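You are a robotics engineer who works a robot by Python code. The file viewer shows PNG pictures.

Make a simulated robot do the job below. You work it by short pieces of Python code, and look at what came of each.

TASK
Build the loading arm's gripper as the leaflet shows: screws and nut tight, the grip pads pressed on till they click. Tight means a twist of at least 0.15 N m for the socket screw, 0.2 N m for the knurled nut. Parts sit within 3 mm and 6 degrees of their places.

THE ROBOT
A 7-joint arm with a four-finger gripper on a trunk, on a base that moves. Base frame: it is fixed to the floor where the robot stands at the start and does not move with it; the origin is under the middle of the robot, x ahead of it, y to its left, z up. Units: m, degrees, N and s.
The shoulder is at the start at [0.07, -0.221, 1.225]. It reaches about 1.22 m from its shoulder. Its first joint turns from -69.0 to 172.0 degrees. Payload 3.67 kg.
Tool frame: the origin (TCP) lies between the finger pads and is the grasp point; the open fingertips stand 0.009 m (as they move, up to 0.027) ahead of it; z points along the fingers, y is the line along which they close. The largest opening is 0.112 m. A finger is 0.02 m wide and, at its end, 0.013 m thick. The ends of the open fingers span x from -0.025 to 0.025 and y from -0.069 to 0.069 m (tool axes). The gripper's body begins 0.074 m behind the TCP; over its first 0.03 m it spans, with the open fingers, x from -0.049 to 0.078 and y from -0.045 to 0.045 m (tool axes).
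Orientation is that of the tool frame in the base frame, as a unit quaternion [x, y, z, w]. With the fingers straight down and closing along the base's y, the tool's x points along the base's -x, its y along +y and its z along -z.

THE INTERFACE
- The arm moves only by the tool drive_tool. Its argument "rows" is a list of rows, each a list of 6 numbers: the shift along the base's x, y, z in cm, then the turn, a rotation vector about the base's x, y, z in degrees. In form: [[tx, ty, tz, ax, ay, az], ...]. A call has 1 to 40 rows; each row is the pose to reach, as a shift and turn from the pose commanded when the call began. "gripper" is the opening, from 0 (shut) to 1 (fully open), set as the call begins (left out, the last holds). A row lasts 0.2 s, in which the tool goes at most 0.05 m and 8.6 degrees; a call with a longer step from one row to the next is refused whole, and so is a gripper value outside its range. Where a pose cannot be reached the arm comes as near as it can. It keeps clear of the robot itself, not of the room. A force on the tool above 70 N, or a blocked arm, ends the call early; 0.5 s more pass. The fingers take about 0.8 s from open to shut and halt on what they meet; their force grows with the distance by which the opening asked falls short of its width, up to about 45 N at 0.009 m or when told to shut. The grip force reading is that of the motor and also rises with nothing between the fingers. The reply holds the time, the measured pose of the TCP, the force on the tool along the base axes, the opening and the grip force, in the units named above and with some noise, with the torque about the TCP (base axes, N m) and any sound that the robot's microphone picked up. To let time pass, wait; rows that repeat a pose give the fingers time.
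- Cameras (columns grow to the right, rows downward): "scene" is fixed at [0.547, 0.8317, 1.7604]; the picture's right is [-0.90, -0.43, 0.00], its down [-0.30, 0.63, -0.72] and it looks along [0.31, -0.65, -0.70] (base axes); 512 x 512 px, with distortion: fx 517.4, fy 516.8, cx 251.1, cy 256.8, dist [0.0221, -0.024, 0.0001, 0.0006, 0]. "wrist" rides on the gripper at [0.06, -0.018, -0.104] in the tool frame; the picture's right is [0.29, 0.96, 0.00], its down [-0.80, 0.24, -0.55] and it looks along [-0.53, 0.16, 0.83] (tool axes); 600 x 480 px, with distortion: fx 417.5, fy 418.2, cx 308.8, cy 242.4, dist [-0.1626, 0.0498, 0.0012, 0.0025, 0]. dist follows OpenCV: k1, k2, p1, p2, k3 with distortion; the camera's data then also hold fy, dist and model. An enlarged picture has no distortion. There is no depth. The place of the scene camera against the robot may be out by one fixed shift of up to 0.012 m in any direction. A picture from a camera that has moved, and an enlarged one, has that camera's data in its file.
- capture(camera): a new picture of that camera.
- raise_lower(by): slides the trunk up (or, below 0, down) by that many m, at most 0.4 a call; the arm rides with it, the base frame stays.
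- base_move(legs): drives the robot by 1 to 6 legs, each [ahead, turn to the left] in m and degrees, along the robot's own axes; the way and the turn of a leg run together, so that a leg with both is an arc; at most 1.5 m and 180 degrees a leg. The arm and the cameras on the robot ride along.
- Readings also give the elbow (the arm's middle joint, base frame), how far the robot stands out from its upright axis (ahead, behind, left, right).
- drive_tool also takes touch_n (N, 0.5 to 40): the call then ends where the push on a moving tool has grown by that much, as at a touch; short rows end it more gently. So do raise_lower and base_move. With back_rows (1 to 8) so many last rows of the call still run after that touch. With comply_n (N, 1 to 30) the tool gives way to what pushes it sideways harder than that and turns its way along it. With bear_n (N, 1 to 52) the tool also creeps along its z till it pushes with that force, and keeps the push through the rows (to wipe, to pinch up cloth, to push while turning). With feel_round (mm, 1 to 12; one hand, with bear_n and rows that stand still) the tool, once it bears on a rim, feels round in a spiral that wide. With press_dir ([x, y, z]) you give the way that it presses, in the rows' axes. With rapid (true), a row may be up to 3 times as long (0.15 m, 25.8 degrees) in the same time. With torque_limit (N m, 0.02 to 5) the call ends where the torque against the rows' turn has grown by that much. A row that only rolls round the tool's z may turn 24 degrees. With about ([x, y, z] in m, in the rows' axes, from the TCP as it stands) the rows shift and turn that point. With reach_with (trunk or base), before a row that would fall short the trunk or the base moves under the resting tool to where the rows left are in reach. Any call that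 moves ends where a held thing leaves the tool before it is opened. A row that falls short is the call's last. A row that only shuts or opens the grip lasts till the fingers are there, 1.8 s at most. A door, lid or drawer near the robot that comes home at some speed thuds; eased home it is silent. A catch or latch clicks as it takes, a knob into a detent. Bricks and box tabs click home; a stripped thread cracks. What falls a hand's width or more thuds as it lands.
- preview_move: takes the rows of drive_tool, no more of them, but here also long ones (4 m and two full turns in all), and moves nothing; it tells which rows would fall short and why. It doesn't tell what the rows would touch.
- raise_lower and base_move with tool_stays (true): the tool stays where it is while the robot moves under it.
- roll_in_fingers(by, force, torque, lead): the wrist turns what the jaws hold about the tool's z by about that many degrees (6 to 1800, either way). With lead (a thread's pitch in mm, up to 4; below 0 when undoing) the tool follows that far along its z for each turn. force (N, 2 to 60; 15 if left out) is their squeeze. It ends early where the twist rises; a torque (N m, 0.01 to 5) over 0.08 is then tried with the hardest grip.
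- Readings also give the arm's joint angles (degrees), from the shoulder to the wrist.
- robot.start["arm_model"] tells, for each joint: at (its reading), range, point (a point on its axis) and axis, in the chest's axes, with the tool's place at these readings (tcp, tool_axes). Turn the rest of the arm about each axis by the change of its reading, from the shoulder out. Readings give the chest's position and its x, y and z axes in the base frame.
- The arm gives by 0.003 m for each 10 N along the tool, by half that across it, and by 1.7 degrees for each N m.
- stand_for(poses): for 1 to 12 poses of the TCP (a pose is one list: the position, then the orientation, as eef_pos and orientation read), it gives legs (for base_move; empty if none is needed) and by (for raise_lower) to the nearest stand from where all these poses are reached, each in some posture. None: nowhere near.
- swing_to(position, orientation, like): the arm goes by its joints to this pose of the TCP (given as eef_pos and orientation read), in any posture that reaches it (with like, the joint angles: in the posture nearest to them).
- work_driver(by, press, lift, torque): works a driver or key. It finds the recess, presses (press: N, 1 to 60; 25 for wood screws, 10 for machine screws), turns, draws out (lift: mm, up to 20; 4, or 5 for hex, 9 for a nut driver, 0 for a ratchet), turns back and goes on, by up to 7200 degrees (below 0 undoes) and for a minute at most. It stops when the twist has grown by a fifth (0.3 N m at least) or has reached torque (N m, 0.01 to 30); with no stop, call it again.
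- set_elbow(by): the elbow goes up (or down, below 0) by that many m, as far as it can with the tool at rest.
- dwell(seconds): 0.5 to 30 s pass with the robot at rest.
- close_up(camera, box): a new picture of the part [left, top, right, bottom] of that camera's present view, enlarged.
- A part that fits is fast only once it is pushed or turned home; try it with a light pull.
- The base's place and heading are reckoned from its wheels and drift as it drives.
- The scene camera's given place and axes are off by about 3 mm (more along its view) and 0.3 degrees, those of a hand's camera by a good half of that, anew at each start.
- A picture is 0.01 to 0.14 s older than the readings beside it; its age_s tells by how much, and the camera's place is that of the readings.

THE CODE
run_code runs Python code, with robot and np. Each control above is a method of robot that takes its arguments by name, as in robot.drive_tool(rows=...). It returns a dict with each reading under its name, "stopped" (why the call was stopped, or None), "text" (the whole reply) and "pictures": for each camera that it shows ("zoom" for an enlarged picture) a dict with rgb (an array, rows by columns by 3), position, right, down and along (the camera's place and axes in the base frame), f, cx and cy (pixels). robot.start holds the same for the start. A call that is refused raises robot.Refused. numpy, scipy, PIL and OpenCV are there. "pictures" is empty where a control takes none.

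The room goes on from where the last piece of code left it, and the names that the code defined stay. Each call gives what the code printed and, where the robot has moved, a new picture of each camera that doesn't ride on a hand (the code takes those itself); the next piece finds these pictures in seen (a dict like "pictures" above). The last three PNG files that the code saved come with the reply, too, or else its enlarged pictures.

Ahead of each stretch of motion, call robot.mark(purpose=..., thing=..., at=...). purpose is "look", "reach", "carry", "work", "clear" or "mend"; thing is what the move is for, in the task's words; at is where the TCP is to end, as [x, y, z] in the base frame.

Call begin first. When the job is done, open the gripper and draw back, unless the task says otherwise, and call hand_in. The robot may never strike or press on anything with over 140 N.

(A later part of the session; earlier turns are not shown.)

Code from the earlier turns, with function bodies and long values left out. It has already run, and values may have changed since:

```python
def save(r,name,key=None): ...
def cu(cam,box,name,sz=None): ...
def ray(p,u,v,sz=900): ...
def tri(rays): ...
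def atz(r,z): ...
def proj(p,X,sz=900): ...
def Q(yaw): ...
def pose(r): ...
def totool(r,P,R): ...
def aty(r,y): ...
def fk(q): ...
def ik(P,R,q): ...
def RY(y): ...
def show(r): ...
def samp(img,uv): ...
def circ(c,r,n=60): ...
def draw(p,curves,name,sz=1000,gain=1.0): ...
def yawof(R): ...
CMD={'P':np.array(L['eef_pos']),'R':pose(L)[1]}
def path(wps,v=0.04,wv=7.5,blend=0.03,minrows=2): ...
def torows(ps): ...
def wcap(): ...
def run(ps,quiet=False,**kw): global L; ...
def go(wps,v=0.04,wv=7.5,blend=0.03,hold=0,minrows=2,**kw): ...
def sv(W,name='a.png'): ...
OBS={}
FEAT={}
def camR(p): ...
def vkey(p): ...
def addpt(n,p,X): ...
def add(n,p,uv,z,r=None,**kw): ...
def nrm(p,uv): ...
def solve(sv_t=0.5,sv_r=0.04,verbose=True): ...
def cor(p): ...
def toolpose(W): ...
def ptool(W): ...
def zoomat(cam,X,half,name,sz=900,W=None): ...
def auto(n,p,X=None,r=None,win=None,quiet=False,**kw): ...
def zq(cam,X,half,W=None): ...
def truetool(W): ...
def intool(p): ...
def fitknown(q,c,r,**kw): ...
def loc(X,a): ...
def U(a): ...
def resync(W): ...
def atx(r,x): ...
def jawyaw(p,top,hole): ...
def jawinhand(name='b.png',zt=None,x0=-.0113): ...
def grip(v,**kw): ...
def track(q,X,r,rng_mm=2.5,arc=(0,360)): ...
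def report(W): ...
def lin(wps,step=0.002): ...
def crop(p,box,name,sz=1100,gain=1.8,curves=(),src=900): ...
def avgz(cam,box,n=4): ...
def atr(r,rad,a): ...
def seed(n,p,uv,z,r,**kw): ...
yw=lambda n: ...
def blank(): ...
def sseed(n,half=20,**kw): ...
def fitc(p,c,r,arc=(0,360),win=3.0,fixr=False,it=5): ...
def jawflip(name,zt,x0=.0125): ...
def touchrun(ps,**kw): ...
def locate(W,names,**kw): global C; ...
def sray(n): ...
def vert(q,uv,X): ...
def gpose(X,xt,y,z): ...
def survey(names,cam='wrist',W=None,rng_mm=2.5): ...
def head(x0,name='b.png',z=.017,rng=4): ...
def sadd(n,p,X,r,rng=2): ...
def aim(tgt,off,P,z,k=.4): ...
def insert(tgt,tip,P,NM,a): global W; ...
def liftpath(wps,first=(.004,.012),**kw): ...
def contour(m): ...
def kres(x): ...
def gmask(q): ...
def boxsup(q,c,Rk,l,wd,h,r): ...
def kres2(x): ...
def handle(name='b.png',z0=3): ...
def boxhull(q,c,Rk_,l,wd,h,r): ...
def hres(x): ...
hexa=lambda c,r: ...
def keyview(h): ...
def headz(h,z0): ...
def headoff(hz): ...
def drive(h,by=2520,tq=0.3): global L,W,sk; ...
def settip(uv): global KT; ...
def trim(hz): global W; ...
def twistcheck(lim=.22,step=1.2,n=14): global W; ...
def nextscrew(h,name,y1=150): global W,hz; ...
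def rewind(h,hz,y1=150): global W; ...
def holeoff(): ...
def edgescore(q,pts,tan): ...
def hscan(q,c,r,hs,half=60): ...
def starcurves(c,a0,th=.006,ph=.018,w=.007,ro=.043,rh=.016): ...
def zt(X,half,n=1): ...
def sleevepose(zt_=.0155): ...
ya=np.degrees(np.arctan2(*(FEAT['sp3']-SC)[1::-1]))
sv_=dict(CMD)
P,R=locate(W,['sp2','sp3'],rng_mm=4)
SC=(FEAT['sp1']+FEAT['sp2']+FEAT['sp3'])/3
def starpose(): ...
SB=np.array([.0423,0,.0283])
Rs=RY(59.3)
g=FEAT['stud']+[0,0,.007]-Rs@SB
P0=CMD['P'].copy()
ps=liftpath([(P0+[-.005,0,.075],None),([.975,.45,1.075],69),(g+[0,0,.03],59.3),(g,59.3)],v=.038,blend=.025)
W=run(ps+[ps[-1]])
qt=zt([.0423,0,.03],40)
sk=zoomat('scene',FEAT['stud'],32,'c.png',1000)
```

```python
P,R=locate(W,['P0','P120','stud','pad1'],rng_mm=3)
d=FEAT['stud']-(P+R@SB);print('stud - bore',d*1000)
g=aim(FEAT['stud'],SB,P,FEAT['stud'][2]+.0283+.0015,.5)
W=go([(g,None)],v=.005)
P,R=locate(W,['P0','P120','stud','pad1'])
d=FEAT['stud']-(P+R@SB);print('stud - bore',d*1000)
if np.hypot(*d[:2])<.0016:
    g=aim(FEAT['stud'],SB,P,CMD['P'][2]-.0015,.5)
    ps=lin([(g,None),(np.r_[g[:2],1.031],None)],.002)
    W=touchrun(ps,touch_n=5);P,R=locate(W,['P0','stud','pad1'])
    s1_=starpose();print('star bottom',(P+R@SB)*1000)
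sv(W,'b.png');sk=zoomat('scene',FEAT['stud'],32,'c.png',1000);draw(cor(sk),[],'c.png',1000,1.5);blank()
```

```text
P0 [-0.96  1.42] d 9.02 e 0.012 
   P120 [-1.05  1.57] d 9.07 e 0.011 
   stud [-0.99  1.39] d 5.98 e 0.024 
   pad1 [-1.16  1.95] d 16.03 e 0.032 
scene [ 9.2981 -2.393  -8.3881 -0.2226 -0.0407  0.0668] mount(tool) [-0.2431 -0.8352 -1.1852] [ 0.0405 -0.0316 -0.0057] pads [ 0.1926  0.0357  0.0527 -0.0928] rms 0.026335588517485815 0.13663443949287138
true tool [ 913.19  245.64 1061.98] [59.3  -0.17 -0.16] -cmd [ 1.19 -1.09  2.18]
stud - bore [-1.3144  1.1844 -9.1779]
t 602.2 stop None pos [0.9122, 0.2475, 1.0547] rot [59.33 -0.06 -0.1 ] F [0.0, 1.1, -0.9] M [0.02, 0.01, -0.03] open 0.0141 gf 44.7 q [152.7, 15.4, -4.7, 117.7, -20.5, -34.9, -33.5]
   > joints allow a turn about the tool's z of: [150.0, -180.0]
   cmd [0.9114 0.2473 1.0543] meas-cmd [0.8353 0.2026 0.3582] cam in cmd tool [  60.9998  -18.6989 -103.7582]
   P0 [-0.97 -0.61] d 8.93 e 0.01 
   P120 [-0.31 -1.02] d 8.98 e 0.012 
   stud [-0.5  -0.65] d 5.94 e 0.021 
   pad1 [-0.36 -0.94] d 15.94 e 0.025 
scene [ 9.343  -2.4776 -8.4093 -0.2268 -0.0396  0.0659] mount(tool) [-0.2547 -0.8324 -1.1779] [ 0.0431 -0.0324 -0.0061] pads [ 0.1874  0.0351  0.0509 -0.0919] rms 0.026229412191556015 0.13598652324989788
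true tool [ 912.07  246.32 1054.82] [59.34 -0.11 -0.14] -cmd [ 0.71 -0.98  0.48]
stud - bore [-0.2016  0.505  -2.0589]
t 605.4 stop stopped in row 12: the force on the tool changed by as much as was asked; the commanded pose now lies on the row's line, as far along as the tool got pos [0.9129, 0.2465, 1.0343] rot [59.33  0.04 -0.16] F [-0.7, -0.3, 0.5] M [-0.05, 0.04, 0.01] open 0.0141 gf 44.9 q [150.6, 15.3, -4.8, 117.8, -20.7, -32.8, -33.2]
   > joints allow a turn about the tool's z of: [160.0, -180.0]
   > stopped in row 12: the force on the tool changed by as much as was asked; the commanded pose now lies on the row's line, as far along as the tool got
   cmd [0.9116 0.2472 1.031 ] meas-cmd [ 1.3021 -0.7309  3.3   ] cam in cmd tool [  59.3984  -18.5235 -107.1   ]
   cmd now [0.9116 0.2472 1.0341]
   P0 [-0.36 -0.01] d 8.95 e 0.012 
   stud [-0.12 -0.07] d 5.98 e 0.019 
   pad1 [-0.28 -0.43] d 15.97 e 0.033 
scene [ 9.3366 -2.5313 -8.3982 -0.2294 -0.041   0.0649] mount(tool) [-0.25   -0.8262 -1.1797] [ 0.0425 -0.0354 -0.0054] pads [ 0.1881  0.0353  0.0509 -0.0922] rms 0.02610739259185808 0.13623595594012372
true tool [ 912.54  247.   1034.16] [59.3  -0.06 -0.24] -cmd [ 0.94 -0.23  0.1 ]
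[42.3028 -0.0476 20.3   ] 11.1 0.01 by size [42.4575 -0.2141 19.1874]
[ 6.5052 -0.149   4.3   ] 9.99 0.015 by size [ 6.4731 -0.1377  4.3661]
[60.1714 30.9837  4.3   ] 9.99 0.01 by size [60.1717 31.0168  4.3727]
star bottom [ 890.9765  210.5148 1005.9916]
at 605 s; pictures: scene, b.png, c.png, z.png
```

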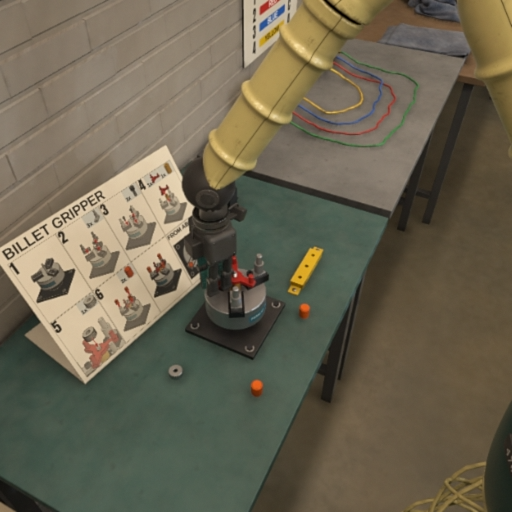

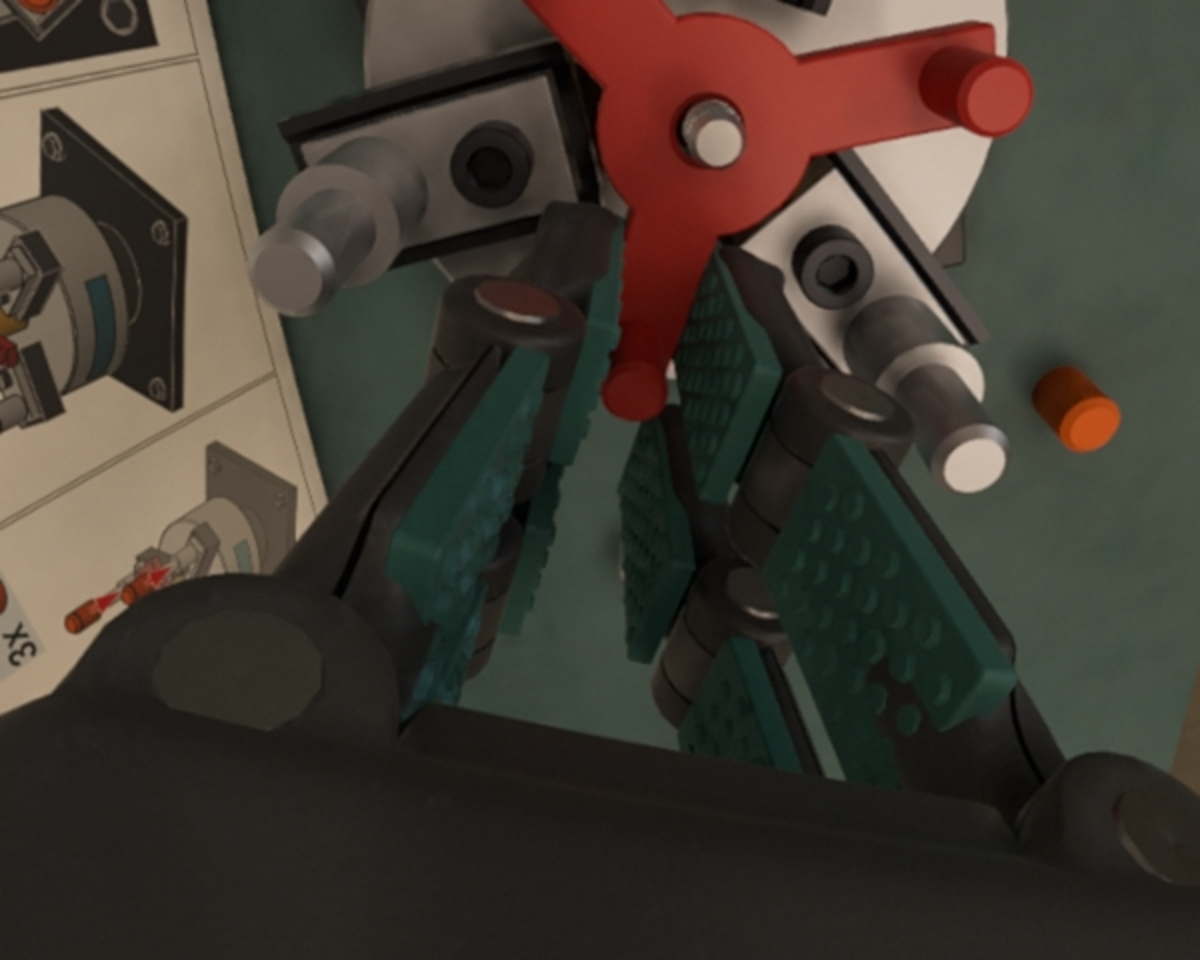

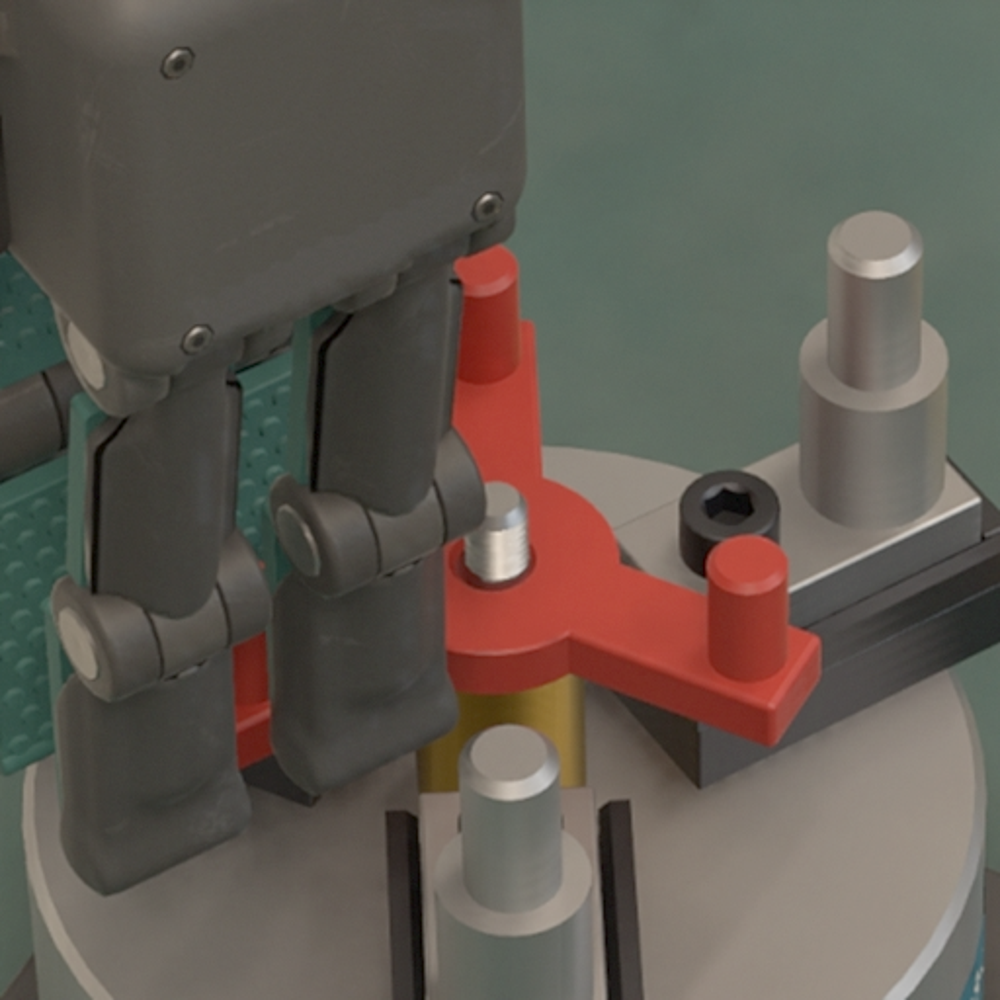

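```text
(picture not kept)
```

```python
robot.mark(purpose='clear',thing='red star',at=list(CMD['P']+[0,0,.05]))
W=grip(.34)
g=gpose(FEAT['nut'],0,135,.935)
robot.mark(purpose='reach',thing='knurled nut',at=[g[0],g[1],.9075])
P0=CMD['P'].copy()
ps=liftpath([(P0+[0,0,.055],yawof(CMD['R'])),([.93,.365,1.06],100),(g+[0,0,.04],132),(g,135)],first=(.005,.016),v=.035,wv=8.2,blend=.025)
for P,R in ps: print((P*1000).round(0),round(yawof(R)),end='; ')
print(robot.preview_move(rows=torows(ps))['text'][:300])
sk=zoomat('scene',FEAT['stud'],32,'c.png',1000);blank()
```

```text
t 606.0 stop None pos [0.912, 0.2482, 1.0331] rot [59.33  0.04 -0.16] F [-0.1, 0.2, -0.3] M [-0.02, -0.02, 0.0] open 0.0381 gf 0.1 q [150.6, 15.3, -4.7, 117.8, -20.7, -32.8, -33.2]
   > mean force: [-0.11, -0.48, 0.37]
   > joints allow a turn about the tool's z of: [160.0, -180.0]
   cmd [0.9116 0.2472 1.0341] meas-cmd [ 0.4021  0.9691 -0.965 ] cam in cmd tool [  58.3504  -18.1339 -104.135 ]
[ 912.  247. 1039.] 59; [ 912.  247. 1050.] 59; [ 912.  247. 1065.] 59; [ 914.  260. 1085.] 64; [ 917.  283. 1080.] 72; [ 921.  307. 1074.] 80; [ 925.  331. 1068.] 88; [ 928.  353. 1061.] 96; [ 930.  367. 1047.] 105; [ 931.  373. 1026.] 113; [ 932.  378. 1004.] 121; [933. 383. 980.] 129; [934. 385. 950.] 134; [934. 385. 935.] 135; every row is in reach
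at 606 s; pictures: scene, c.png, z.png
```

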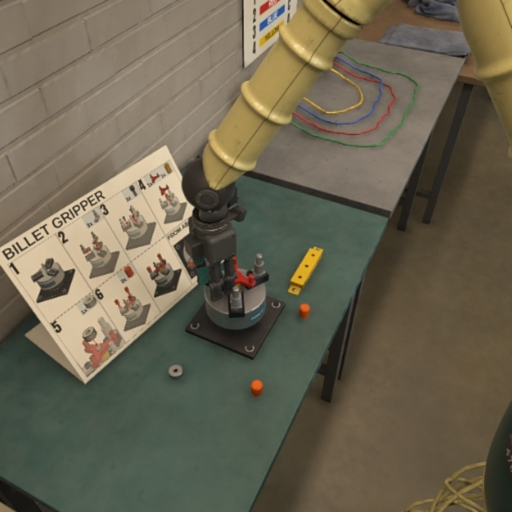

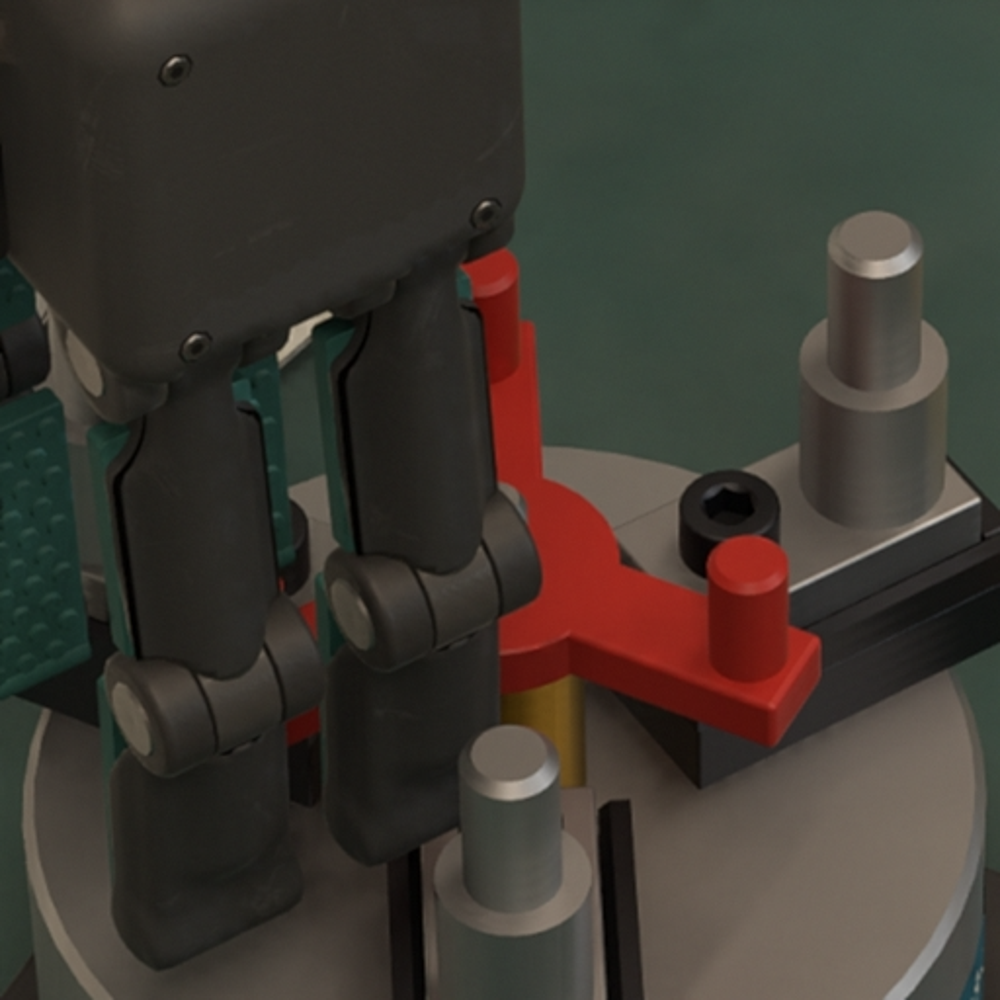

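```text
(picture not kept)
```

```python
W=run(ps+[ps[-1]]);sv(W,'b.png')
P,R=locate(W,['nut'],rng_mm=4)
print('nut in tool',R.T@(FEAT['nut']-P)*1000)
sk=zoomat('scene',FEAT['nut'],32,'c.png',1000);draw(cor(sk),[],'c.png',1000,1.7);blank()
```

```text
t 609.3 stop None pos [0.9337, 0.3869, 0.9363] rot [135.08   0.09  -0.21] F [-0.1, -0.8, -0.3] M [-0.01, -0.02, -0.01] open 0.0381 gf 0.0 q [133.6, 18.5, 15.1, 109.6, -44.9, -34.7, -78.1]
   > joints allow a turn about the tool's z of: [210.0, -110.0]
   cmd [0.9337 0.3851 0.935 ] meas-cmd [-0.027  1.809  1.3  ] cam in cmd tool [  56.8259  -19.5035 -105.8   ]
   nut [-0.47  0.4 ] d 25.84 e 0.095 
scene [ 9.2945 -2.5421 -8.3648 -0.2296 -0.0427  0.0625] mount(tool) [-0.235  -0.8324 -1.2047] [ 0.0424 -0.0328 -0.0077] pads [ 0.2006  0.0365  0.0614 -0.0941] rms 0.026037949319647785 0.13718030883456717
true tool [932.8  387.49 936.49] [135.15  -0.01  -0.25] -cmd [-0.92  2.4   1.49]
nut in tool [ 2.1808  0.931  43.1658]
at 609 s; pictures: scene, b.png, c.png, z.png
```

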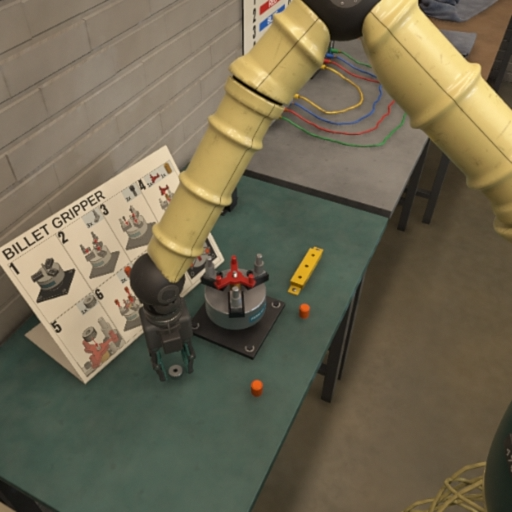

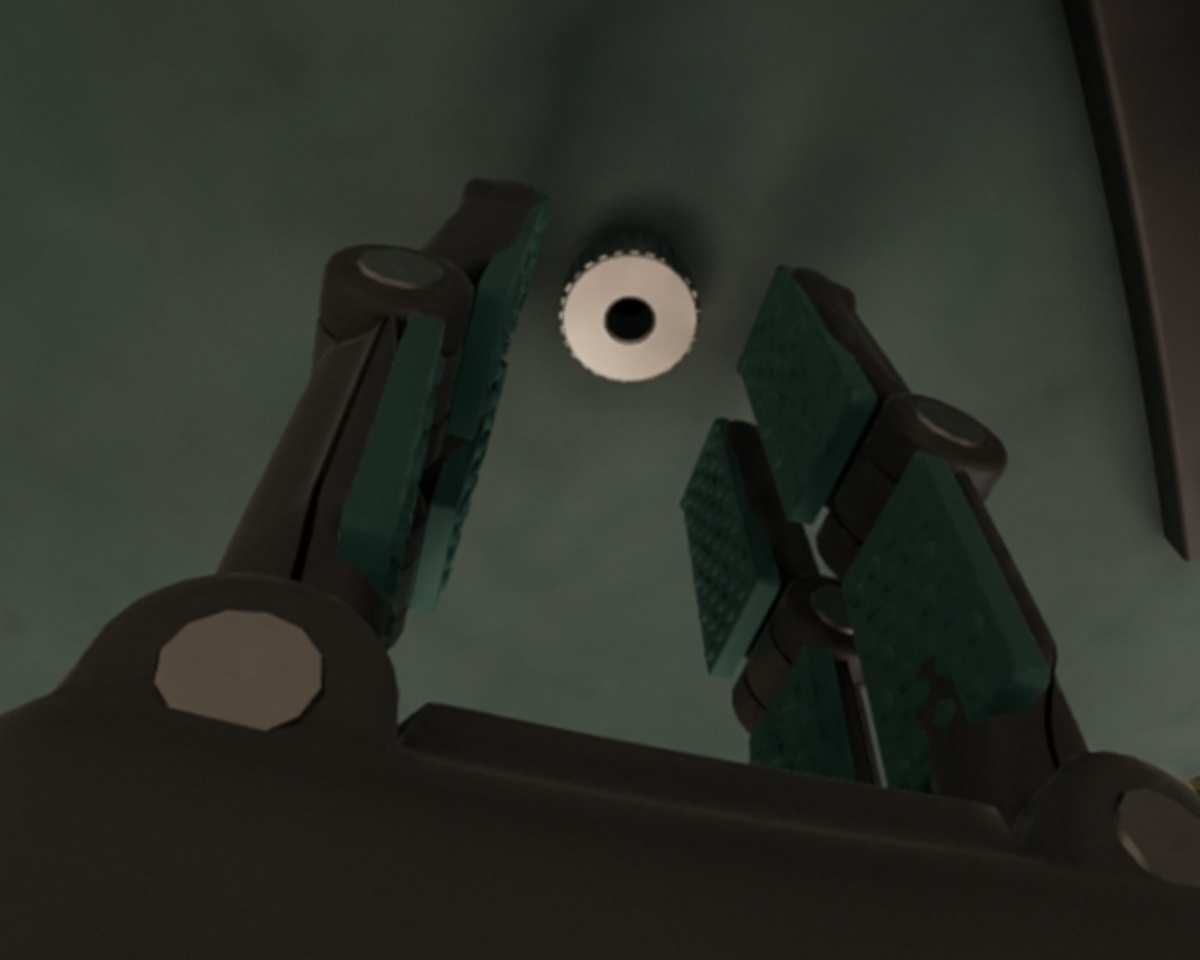

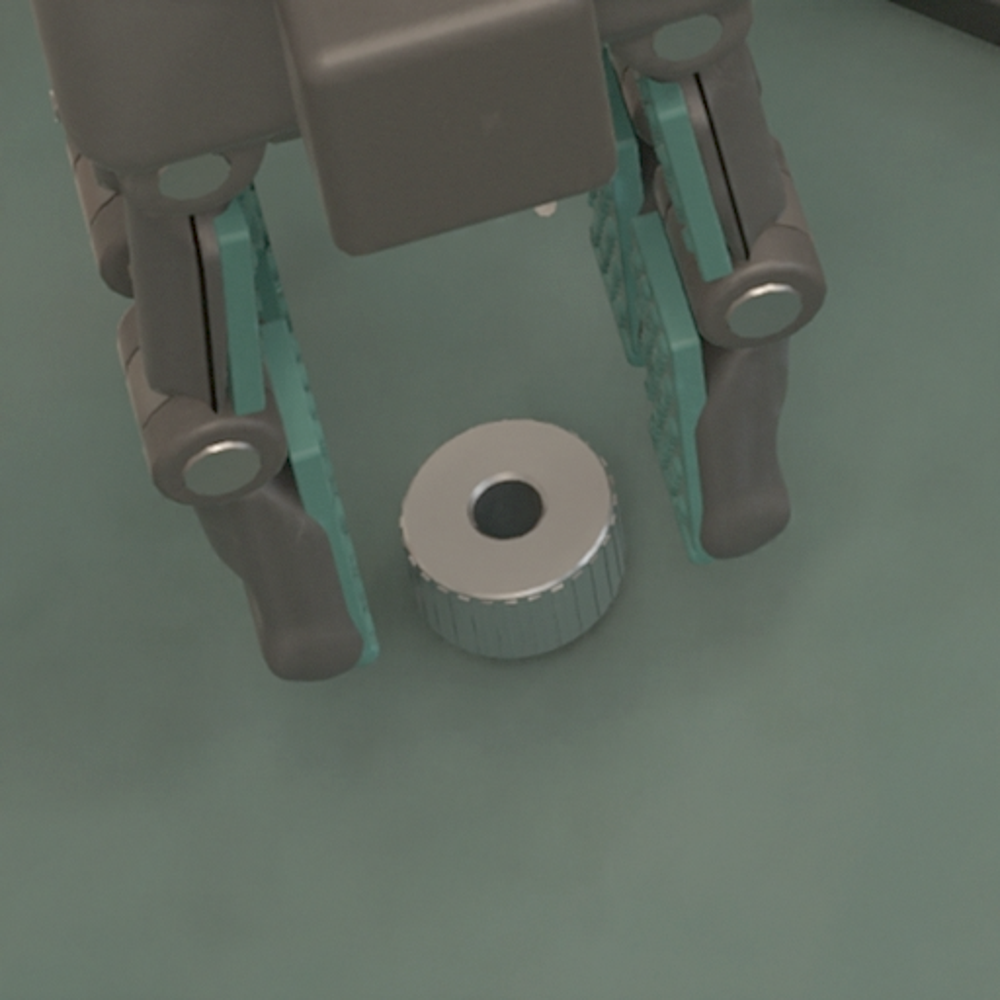

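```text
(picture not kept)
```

```python
def nutpose(zt_=.015,x0=(0,0)):
    X=np.array([x0[0],x0[1],zt_]);qt=zt(X,60)
    c,r,e=track(qt,X,.0049,3);c2,r2,e2=fitc(qt,c,.0126,win=2.5,arc=(120,230));c3,r3,e3=fitc(qt,c,.0126,win=2.5)
    b,rb,eb=fitc(qt,c+[0,0,.0135],.0133,arc=(-60,35),fixr=True,win=5)
    print('bore',c*1000,round(r*2000,2),round(e,3),'rim',c3*1000,round(r3*2000,2),round(e3,3),'bottom',b*1000,round(eb,3))
    draw(qt,[circ(c,r),circ(c3,r3),circ(b,.0133)],'a.png',900,1.5);return c
g=aim(FEAT['nut'],np.zeros(3),P,.9078,.35)
del OBS[(vkey(W),'nut')]
ps=lin([(g+[0,0,.018],None),(g+[0,0,.005],None)],.005)
sv_=dict(CMD);CMD['P']=ps[-1][0];ps+=lin([(g,None)],.0018);CMD.update(sv_)
W=touchrun(ps,touch_n=3.5);ptool(W)
c=nutpose()
sk=zoomat('scene',FEAT['nut'],32,'c.png',1000);draw(cor(sk),[],'c.png',1000,1.7);blank()
```

```text
t 611.4 stop None pos [0.934, 0.3833, 0.9089] rot [135.08   0.15  -0.06] F [0.0, -0.4, 1.2] M [0.03, -0.02, 0.03] open 0.0381 gf 0.5 q [131.1, 17.8, 14.2, 109.0, -45.8, -32.1, -77.6]
   > joints allow a turn about the tool's z of: [220.0, -110.0]
   cmd [0.934  0.3843 0.9078] meas-cmd [-0.0197 -0.9618  1.1   ] cam in cmd tool [  58.7903  -17.9736 -103.5   ]
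   tool by cam [933.1 385.  907.3] [134.98   0.02  -0.07] -cmd [-0.9  0.7 -0.5]
bore [-1.9144  0.1302 15.    ] 9.98 0.007 rim [-1.9205  0.1238 15.    ] 25.4 0.019 bottom [-2.0144 -0.0279 28.5   ] 1.0
at 611 s; pictures: scene, a.png, c.png, z.png
```

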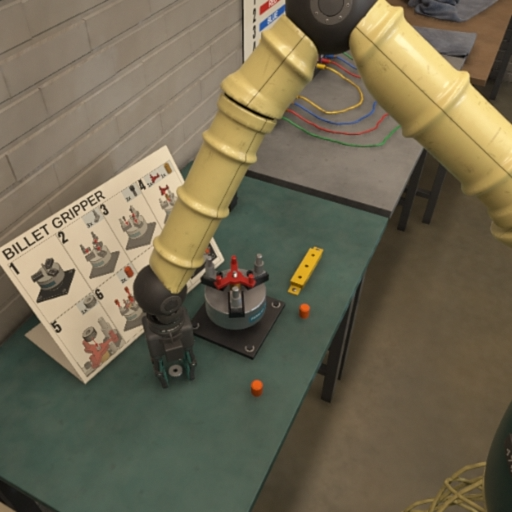

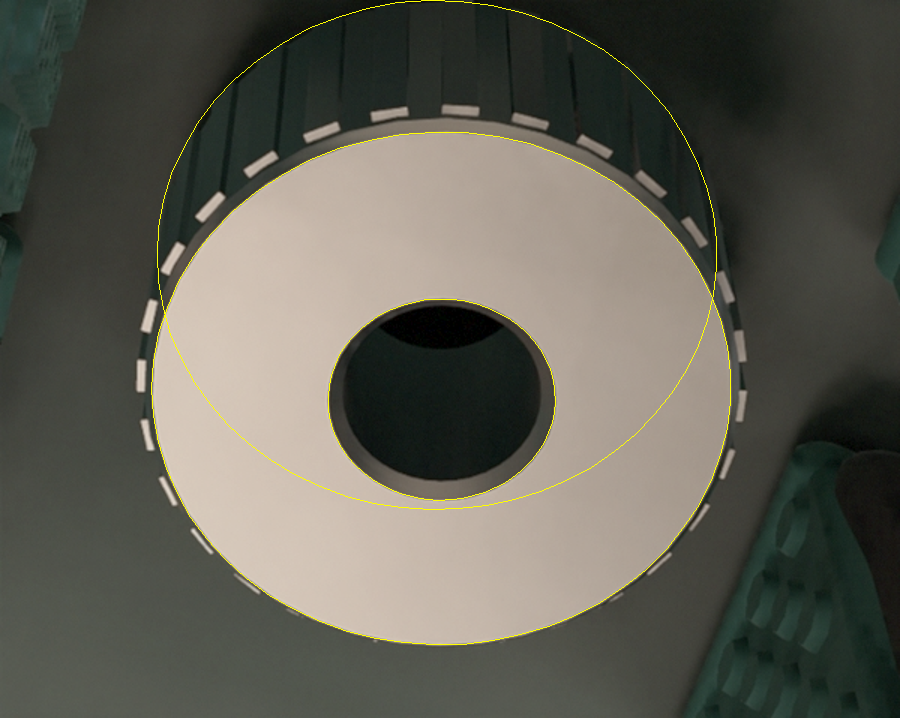

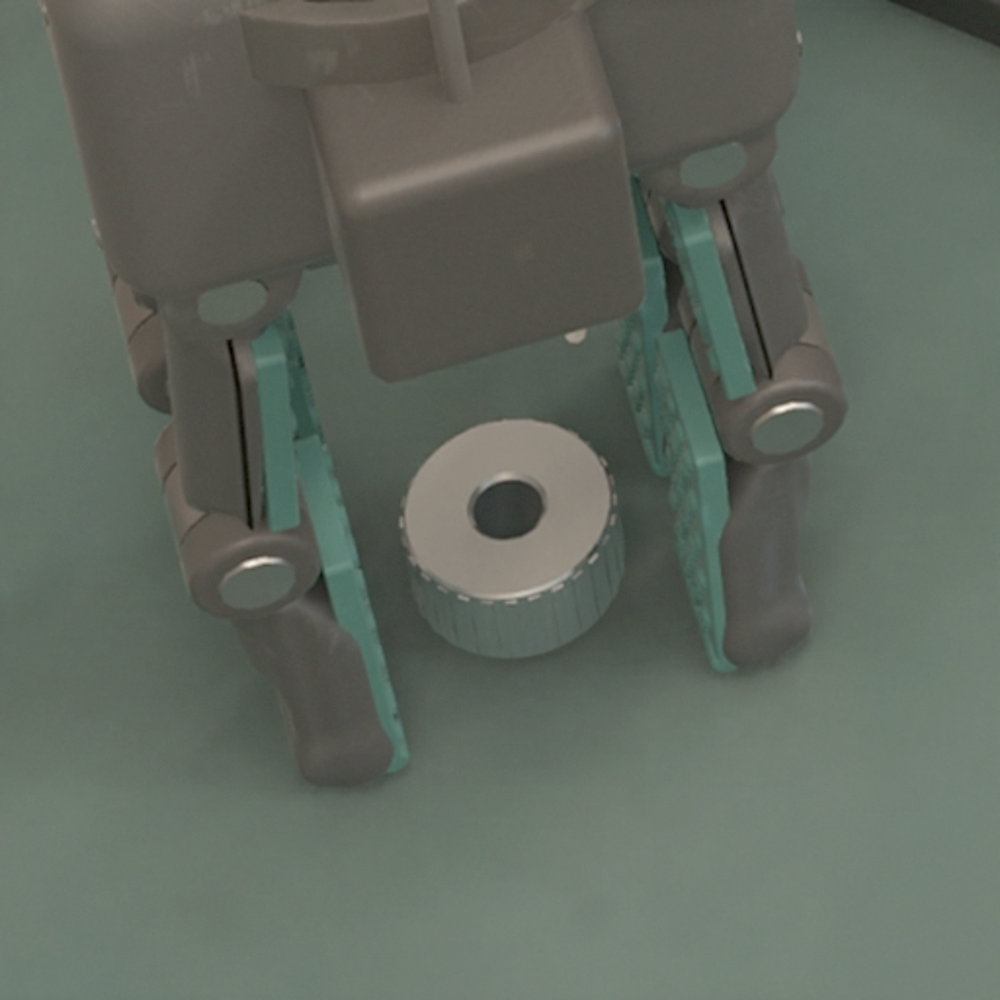

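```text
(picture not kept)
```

```python
W=run([(CMD['P']+CMD['R']@np.array([c[0]*.75,c[1]*.5,0]),CMD['R'])])
c=nutpose()
if abs(c[0])<.0008:
    W=grip(0);c=nutpose()
sk=zoomat('scene',FEAT['nut'],32,'c.png',1000);draw(cor(sk),[],'c.png',1000,1.7);blank()
```

```text
t 611.9 stop None pos [0.9345, 0.386, 0.9079] rot [134.97   0.15  -0.06] F [0.0, 0.3, -0.1] M [-0.01, 0.03, 0.04] open 0.0381 gf 0.1 q [131.1, 17.7, 14.2, 109.0, -45.8, -32.1, -77.5]
   > joints allow a turn about the tool's z of: [220.0, -110.0]
   cmd [0.933  0.3852 0.9078] meas-cmd [1.5416 0.769  0.1   ] cam in cmd tool [  60.0847  -19.453  -104.2   ]
bore [-0.6275  0.8905 15.    ] 9.98 0.007 rim [-0.6307  0.8837 15.    ] 25.39 0.016 bottom [-0.8045  0.9146 28.5   ] 1.0
t 612.7 stop None pos [0.9346, 0.386, 0.908] rot [134.97   0.15  -0.06] F [-0.3, 0.0, 2.4] M [0.03, 0.0, -0.02] open 0.0231 gf 44.9 q [131.1, 17.7, 14.2, 109.0, -45.7, -32.1, -77.5]
   > mean force: [0.02, 0.26, 1.09]
   > joints allow a turn about the tool's z of: [220.0, -110.0]
   cmd [0.933  0.3852 0.9078] meas-cmd [1.6416 0.769  0.2   ] cam in cmd tool [  60.1554  -19.5237 -104.2   ]
bore [-0.3949  0.0987 15.    ] 9.97 0.007 rim [-0.3992  0.0915 15.    ] 25.37 0.02 bottom [-0.441   0.2858 28.5   ] 1.0
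at 613 s; pictures: scene, a.png, c.png, z.png
```

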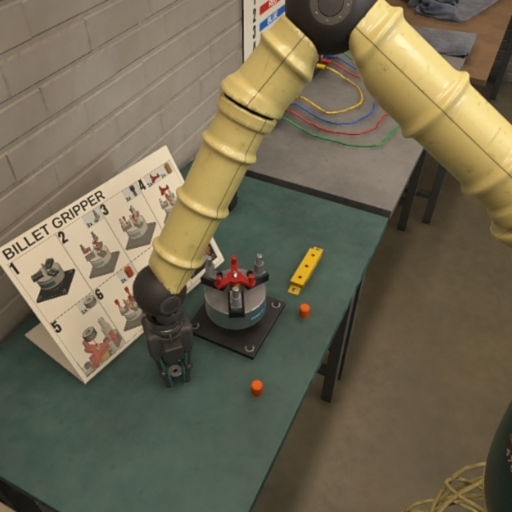

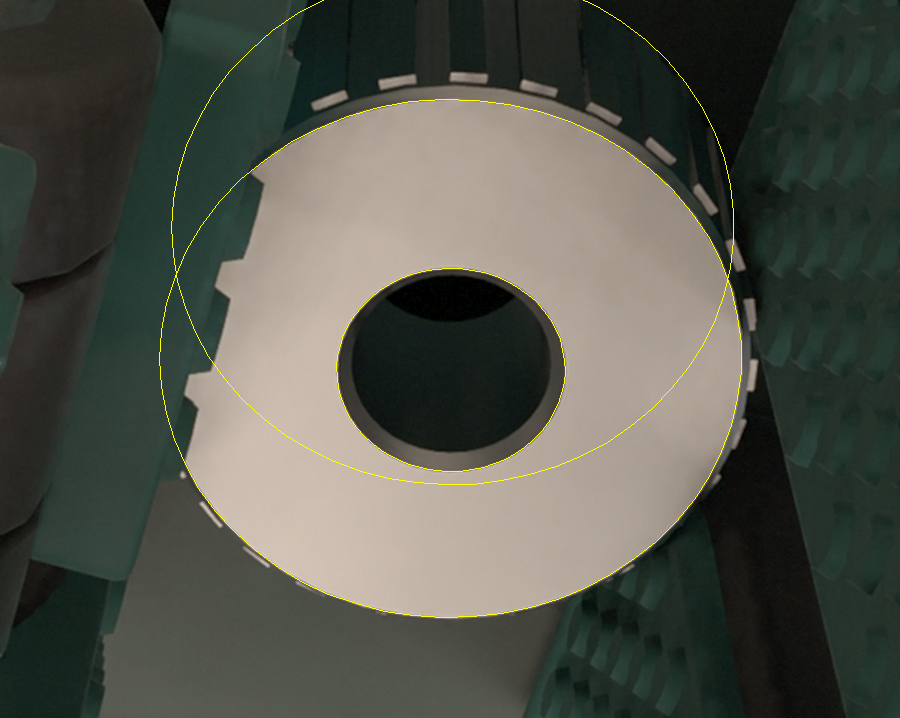

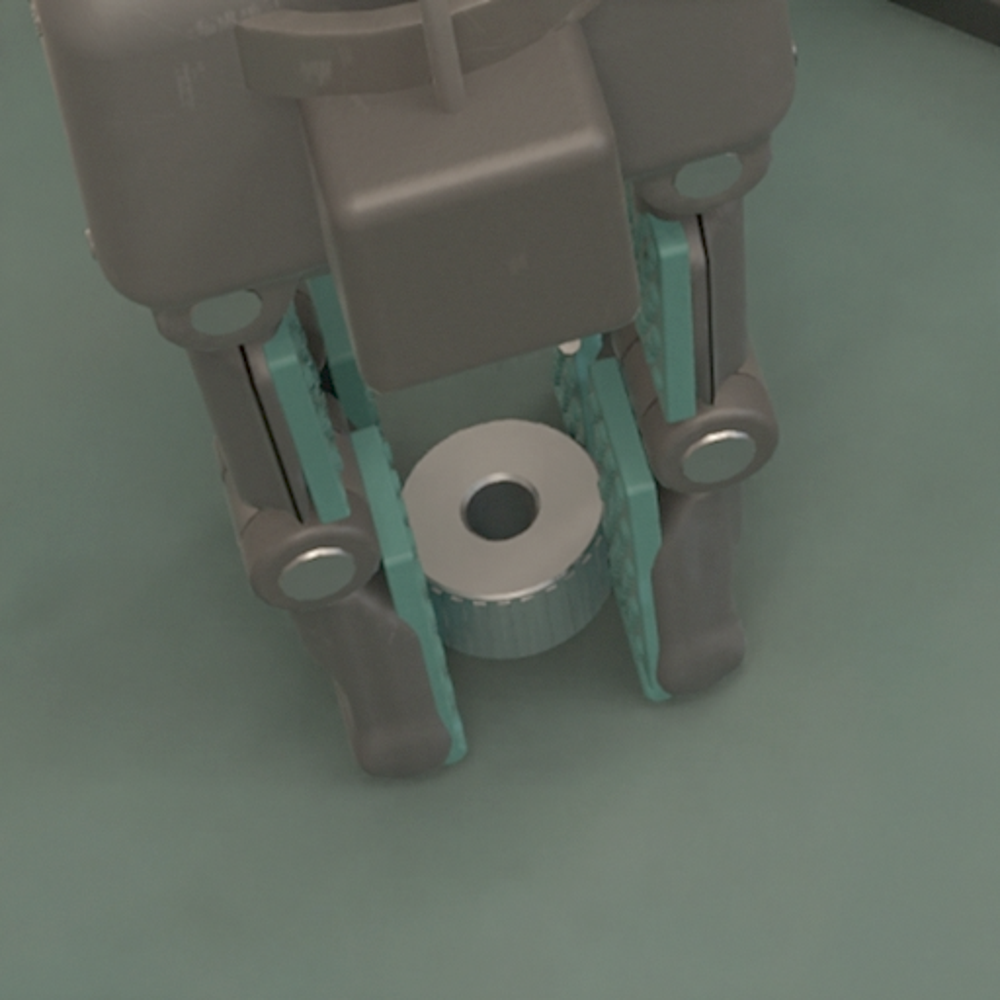

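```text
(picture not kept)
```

```python
NB=np.array([-.0003,.0001,.029]);Rn=RY(209.3)
g=FEAT['stud']+[0,0,.009]-Rn@NB
robot.mark(purpose='carry',thing='knurled nut',at=[g[0],g[1],1.053])
P0=CMD['P'].copy()
ps=liftpath([(P0+[0,0,.06],145),([.915,.32,1.09],180),(g+[0,0,.027],206),(g,209.3)],v=.035,wv=8.2,blend=.025)
pv=robot.preview_move(rows=torows(ps))['text'];print(pv)
for P,R in ps: print((P*1000).round(0),round(yawof(R)),end='; ')
if 'every row is in reach' in pv:
    W=run(ps+[ps[-1]]);sv(W,'b.png')
    c=nutpose()
    sk=zoomat('scene',FEAT['stud'],32,'c.png',1000);draw(cor(sk),[],'c.png',1000,1.5)
```

```text
every row is in reach
[933. 385. 912.] 135; [933. 385. 920.] 135; [933. 385. 935.] 138; [932. 383. 964.] 145; [929. 371. 994.] 153; [ 925.  356. 1023.] 161; [ 921.  341. 1051.] 169; [ 916.  325. 1078.] 177; [ 910.  300. 1090.] -175; [ 903.  266. 1090.] -167; [ 895.  233. 1090.] -159; [ 891.  211. 1077.] -153; [ 891.  211. 1063.] -151; t 616.1 stop None pos [0.8903, 0.2099, 1.064] rot [-150.57    0.03    0.11] F [-0.3, 0.9, -0.7] M [0.0, -0.01, -0.01] open 0.0231 gf 44.8 q [153.8, 50.1, 15.4, 121.0, -64.7, -59.7, -150.4]
   > joints allow a turn about the tool's z of: [330.0, -20.0]
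   cmd [0.8906 0.2106 1.0625] meas-cmd [-0.2501 -0.7104  1.473 ] cam in cmd tool [  59.8275  -17.2132 -105.373 ]
bore [-0.3736  0.0873 15.    ] 10.0 0.008 rim [-0.4639  0.0227 15.    ] 25.5 0.103 bottom [-0.3878  0.25   28.5   ] 1.0
at 616 s; pictures: scene, b.png, a.png, c.png
```

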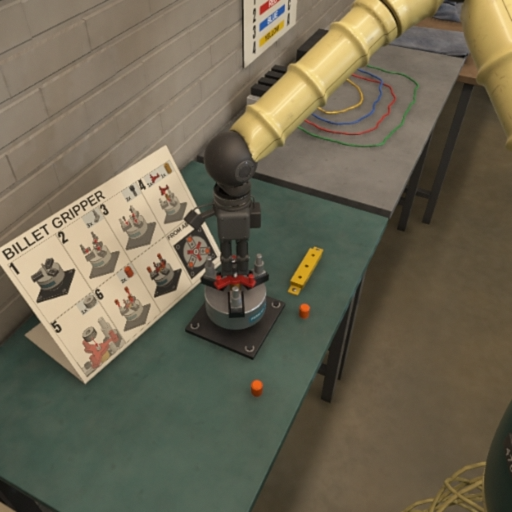

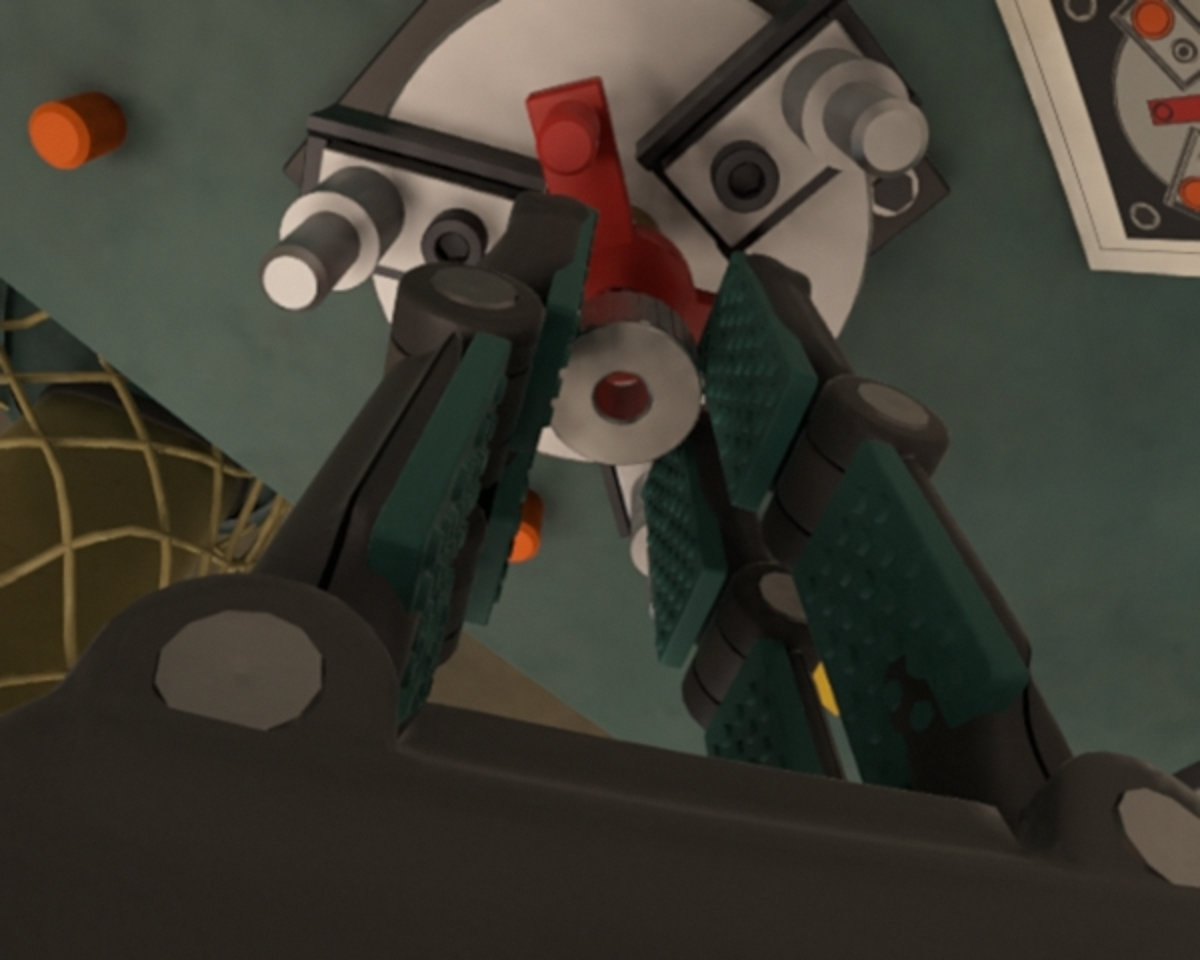

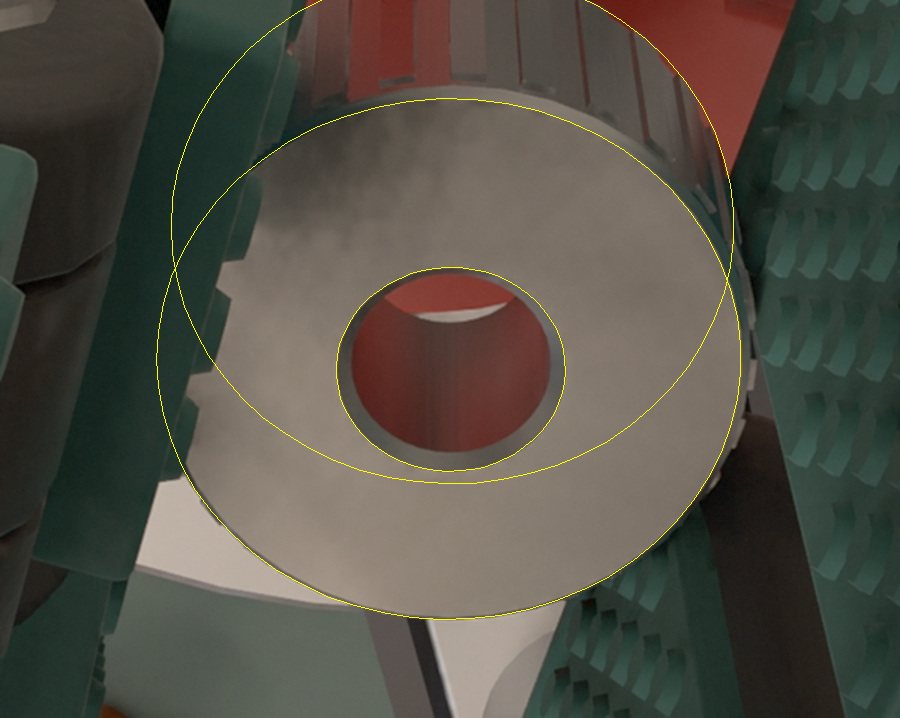

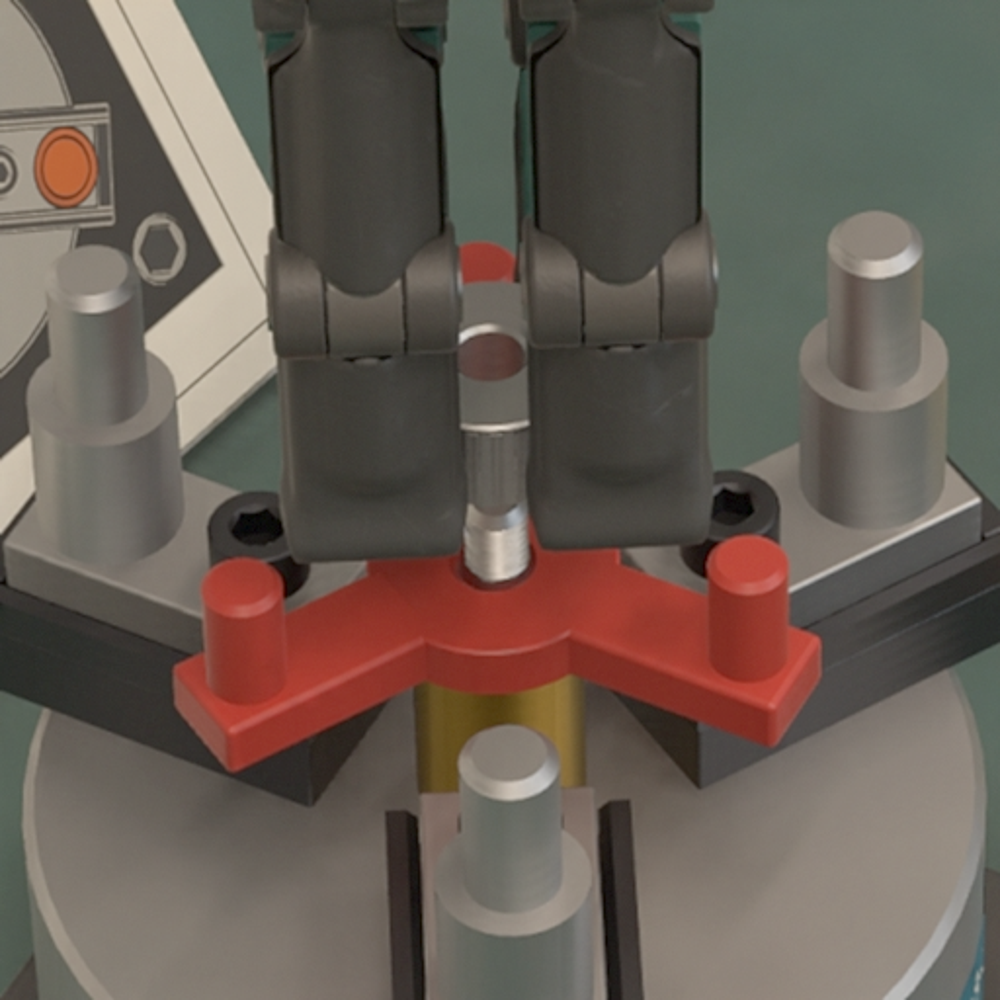

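```python
X=np.r_[FEAT['h0'][:2],1.003];sadd('H0',zq('wrist',X,50,W),X,.0065)
P,R=locate(W,['P0','P120','pad1'],rng_mm=3)
d=FEAT['stud']-(P+R@NB);print('stud - bore',d*1000)
g=aim(FEAT['stud'],NB,P,FEAT['stud'][2]+.029+.0035,.5)
W=touchrun(lin([(g+[0,0,.003],None),(g,None)],.003),touch_n=3)
P,R=locate(W,['P0','P120','H0','pad1'])
d=FEAT['stud']-(P+R@NB);print('stud - bore',d*1000)
sk=zoomat('scene',FEAT['stud'],24,'c.png',1000);draw(cor(sk),[],'c.png',1000,1.5);blank()
```

```text
H0 [-0.4459  0.39    0.    ] 13.08 0.033
   P0 [-0.36  0.68] d 9.02 e 0.012 
   P120 [-0.66  0.76] d 9.07 e 0.007 
   pad1 [-1.05  1.02] d 16.04 e 0.019 
scene [ 9.451  -2.5859 -8.285  -0.2389 -0.0368  0.061 ] mount(tool) [-0.2723 -0.8264 -1.1692] [ 0.0475 -0.0302  0.0016] pads [ 0.1827  0.0352  0.0399 -0.0903] rms 0.026051963546590978 0.1365695264310301
true tool [ 891.04  209.32 1063.5 ] [-150.61    0.07    0.12] -cmd [ 0.49 -1.29  0.97]
stud - bore [ -0.4473   1.2512 -10.003 ]
t 617.1 stop None pos [0.8917, 0.2106, 1.0582] rot [-150.57    0.03    0.11] F [0.4, -0.8, -0.6] M [0.03, 0.0, 0.01] open 0.0231 gf 45.1 q [153.2, 49.9, 15.3, 121.1, -65.0, -59.0, -150.1]
   > joints allow a turn about the tool's z of: [330.0, -20.0]
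   cmd [0.8903 0.2113 1.057 ] meas-cmd [ 1.3891 -0.6777  1.2016] cam in cmd tool [  60.231   -18.0563 -103.7016]
   P0 [-0.69  1.82] d 8.91 e 0.011 
   P120 [0.07 1.29] d 8.95 e 0.007 
   H0 [-0.04  1.04] d 12.96 e 1.0 REJECTED
   pad1 [-0.22  0.97] d 15.94 e 0.015 
scene [ 9.5713 -2.5576 -8.3212 -0.2426 -0.0306  0.0588] mount(tool) [-0.3012 -0.806  -1.1491] [ 0.0538 -0.0301  0.0066] pads [ 0.1721  0.0342  0.0207 -0.0873] rms 0.025991173312940766 0.13729207542612049
true tool [ 890.9   210.43 1057.69] [-150.62    0.06    0.16] -cmd [ 0.59 -0.84  0.69]
stud - bore [-0.3272  0.168  -4.2349]
at 617 s; pictures: scene, c.png, z.png
```

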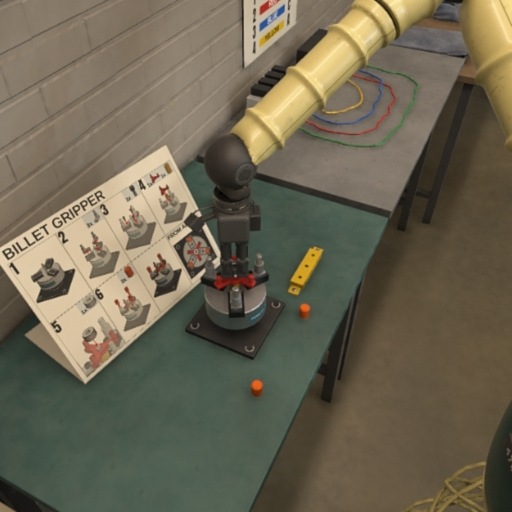

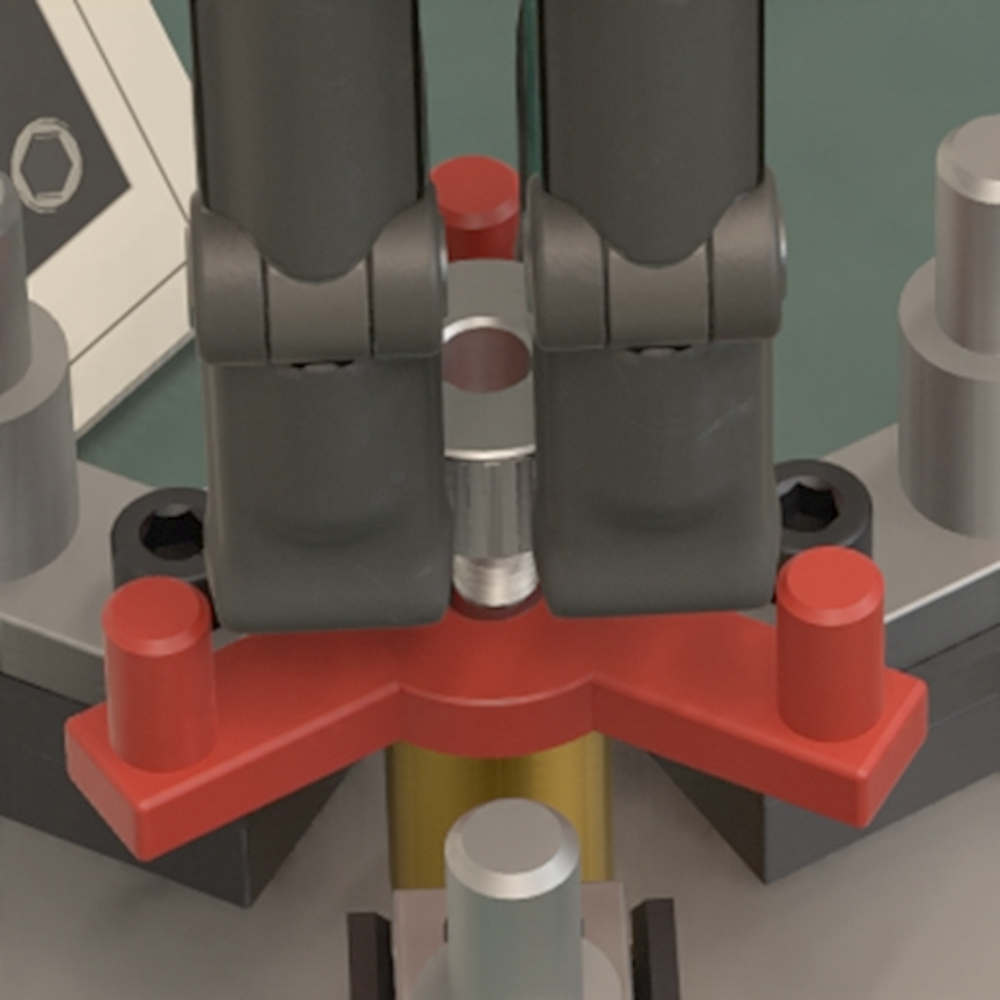

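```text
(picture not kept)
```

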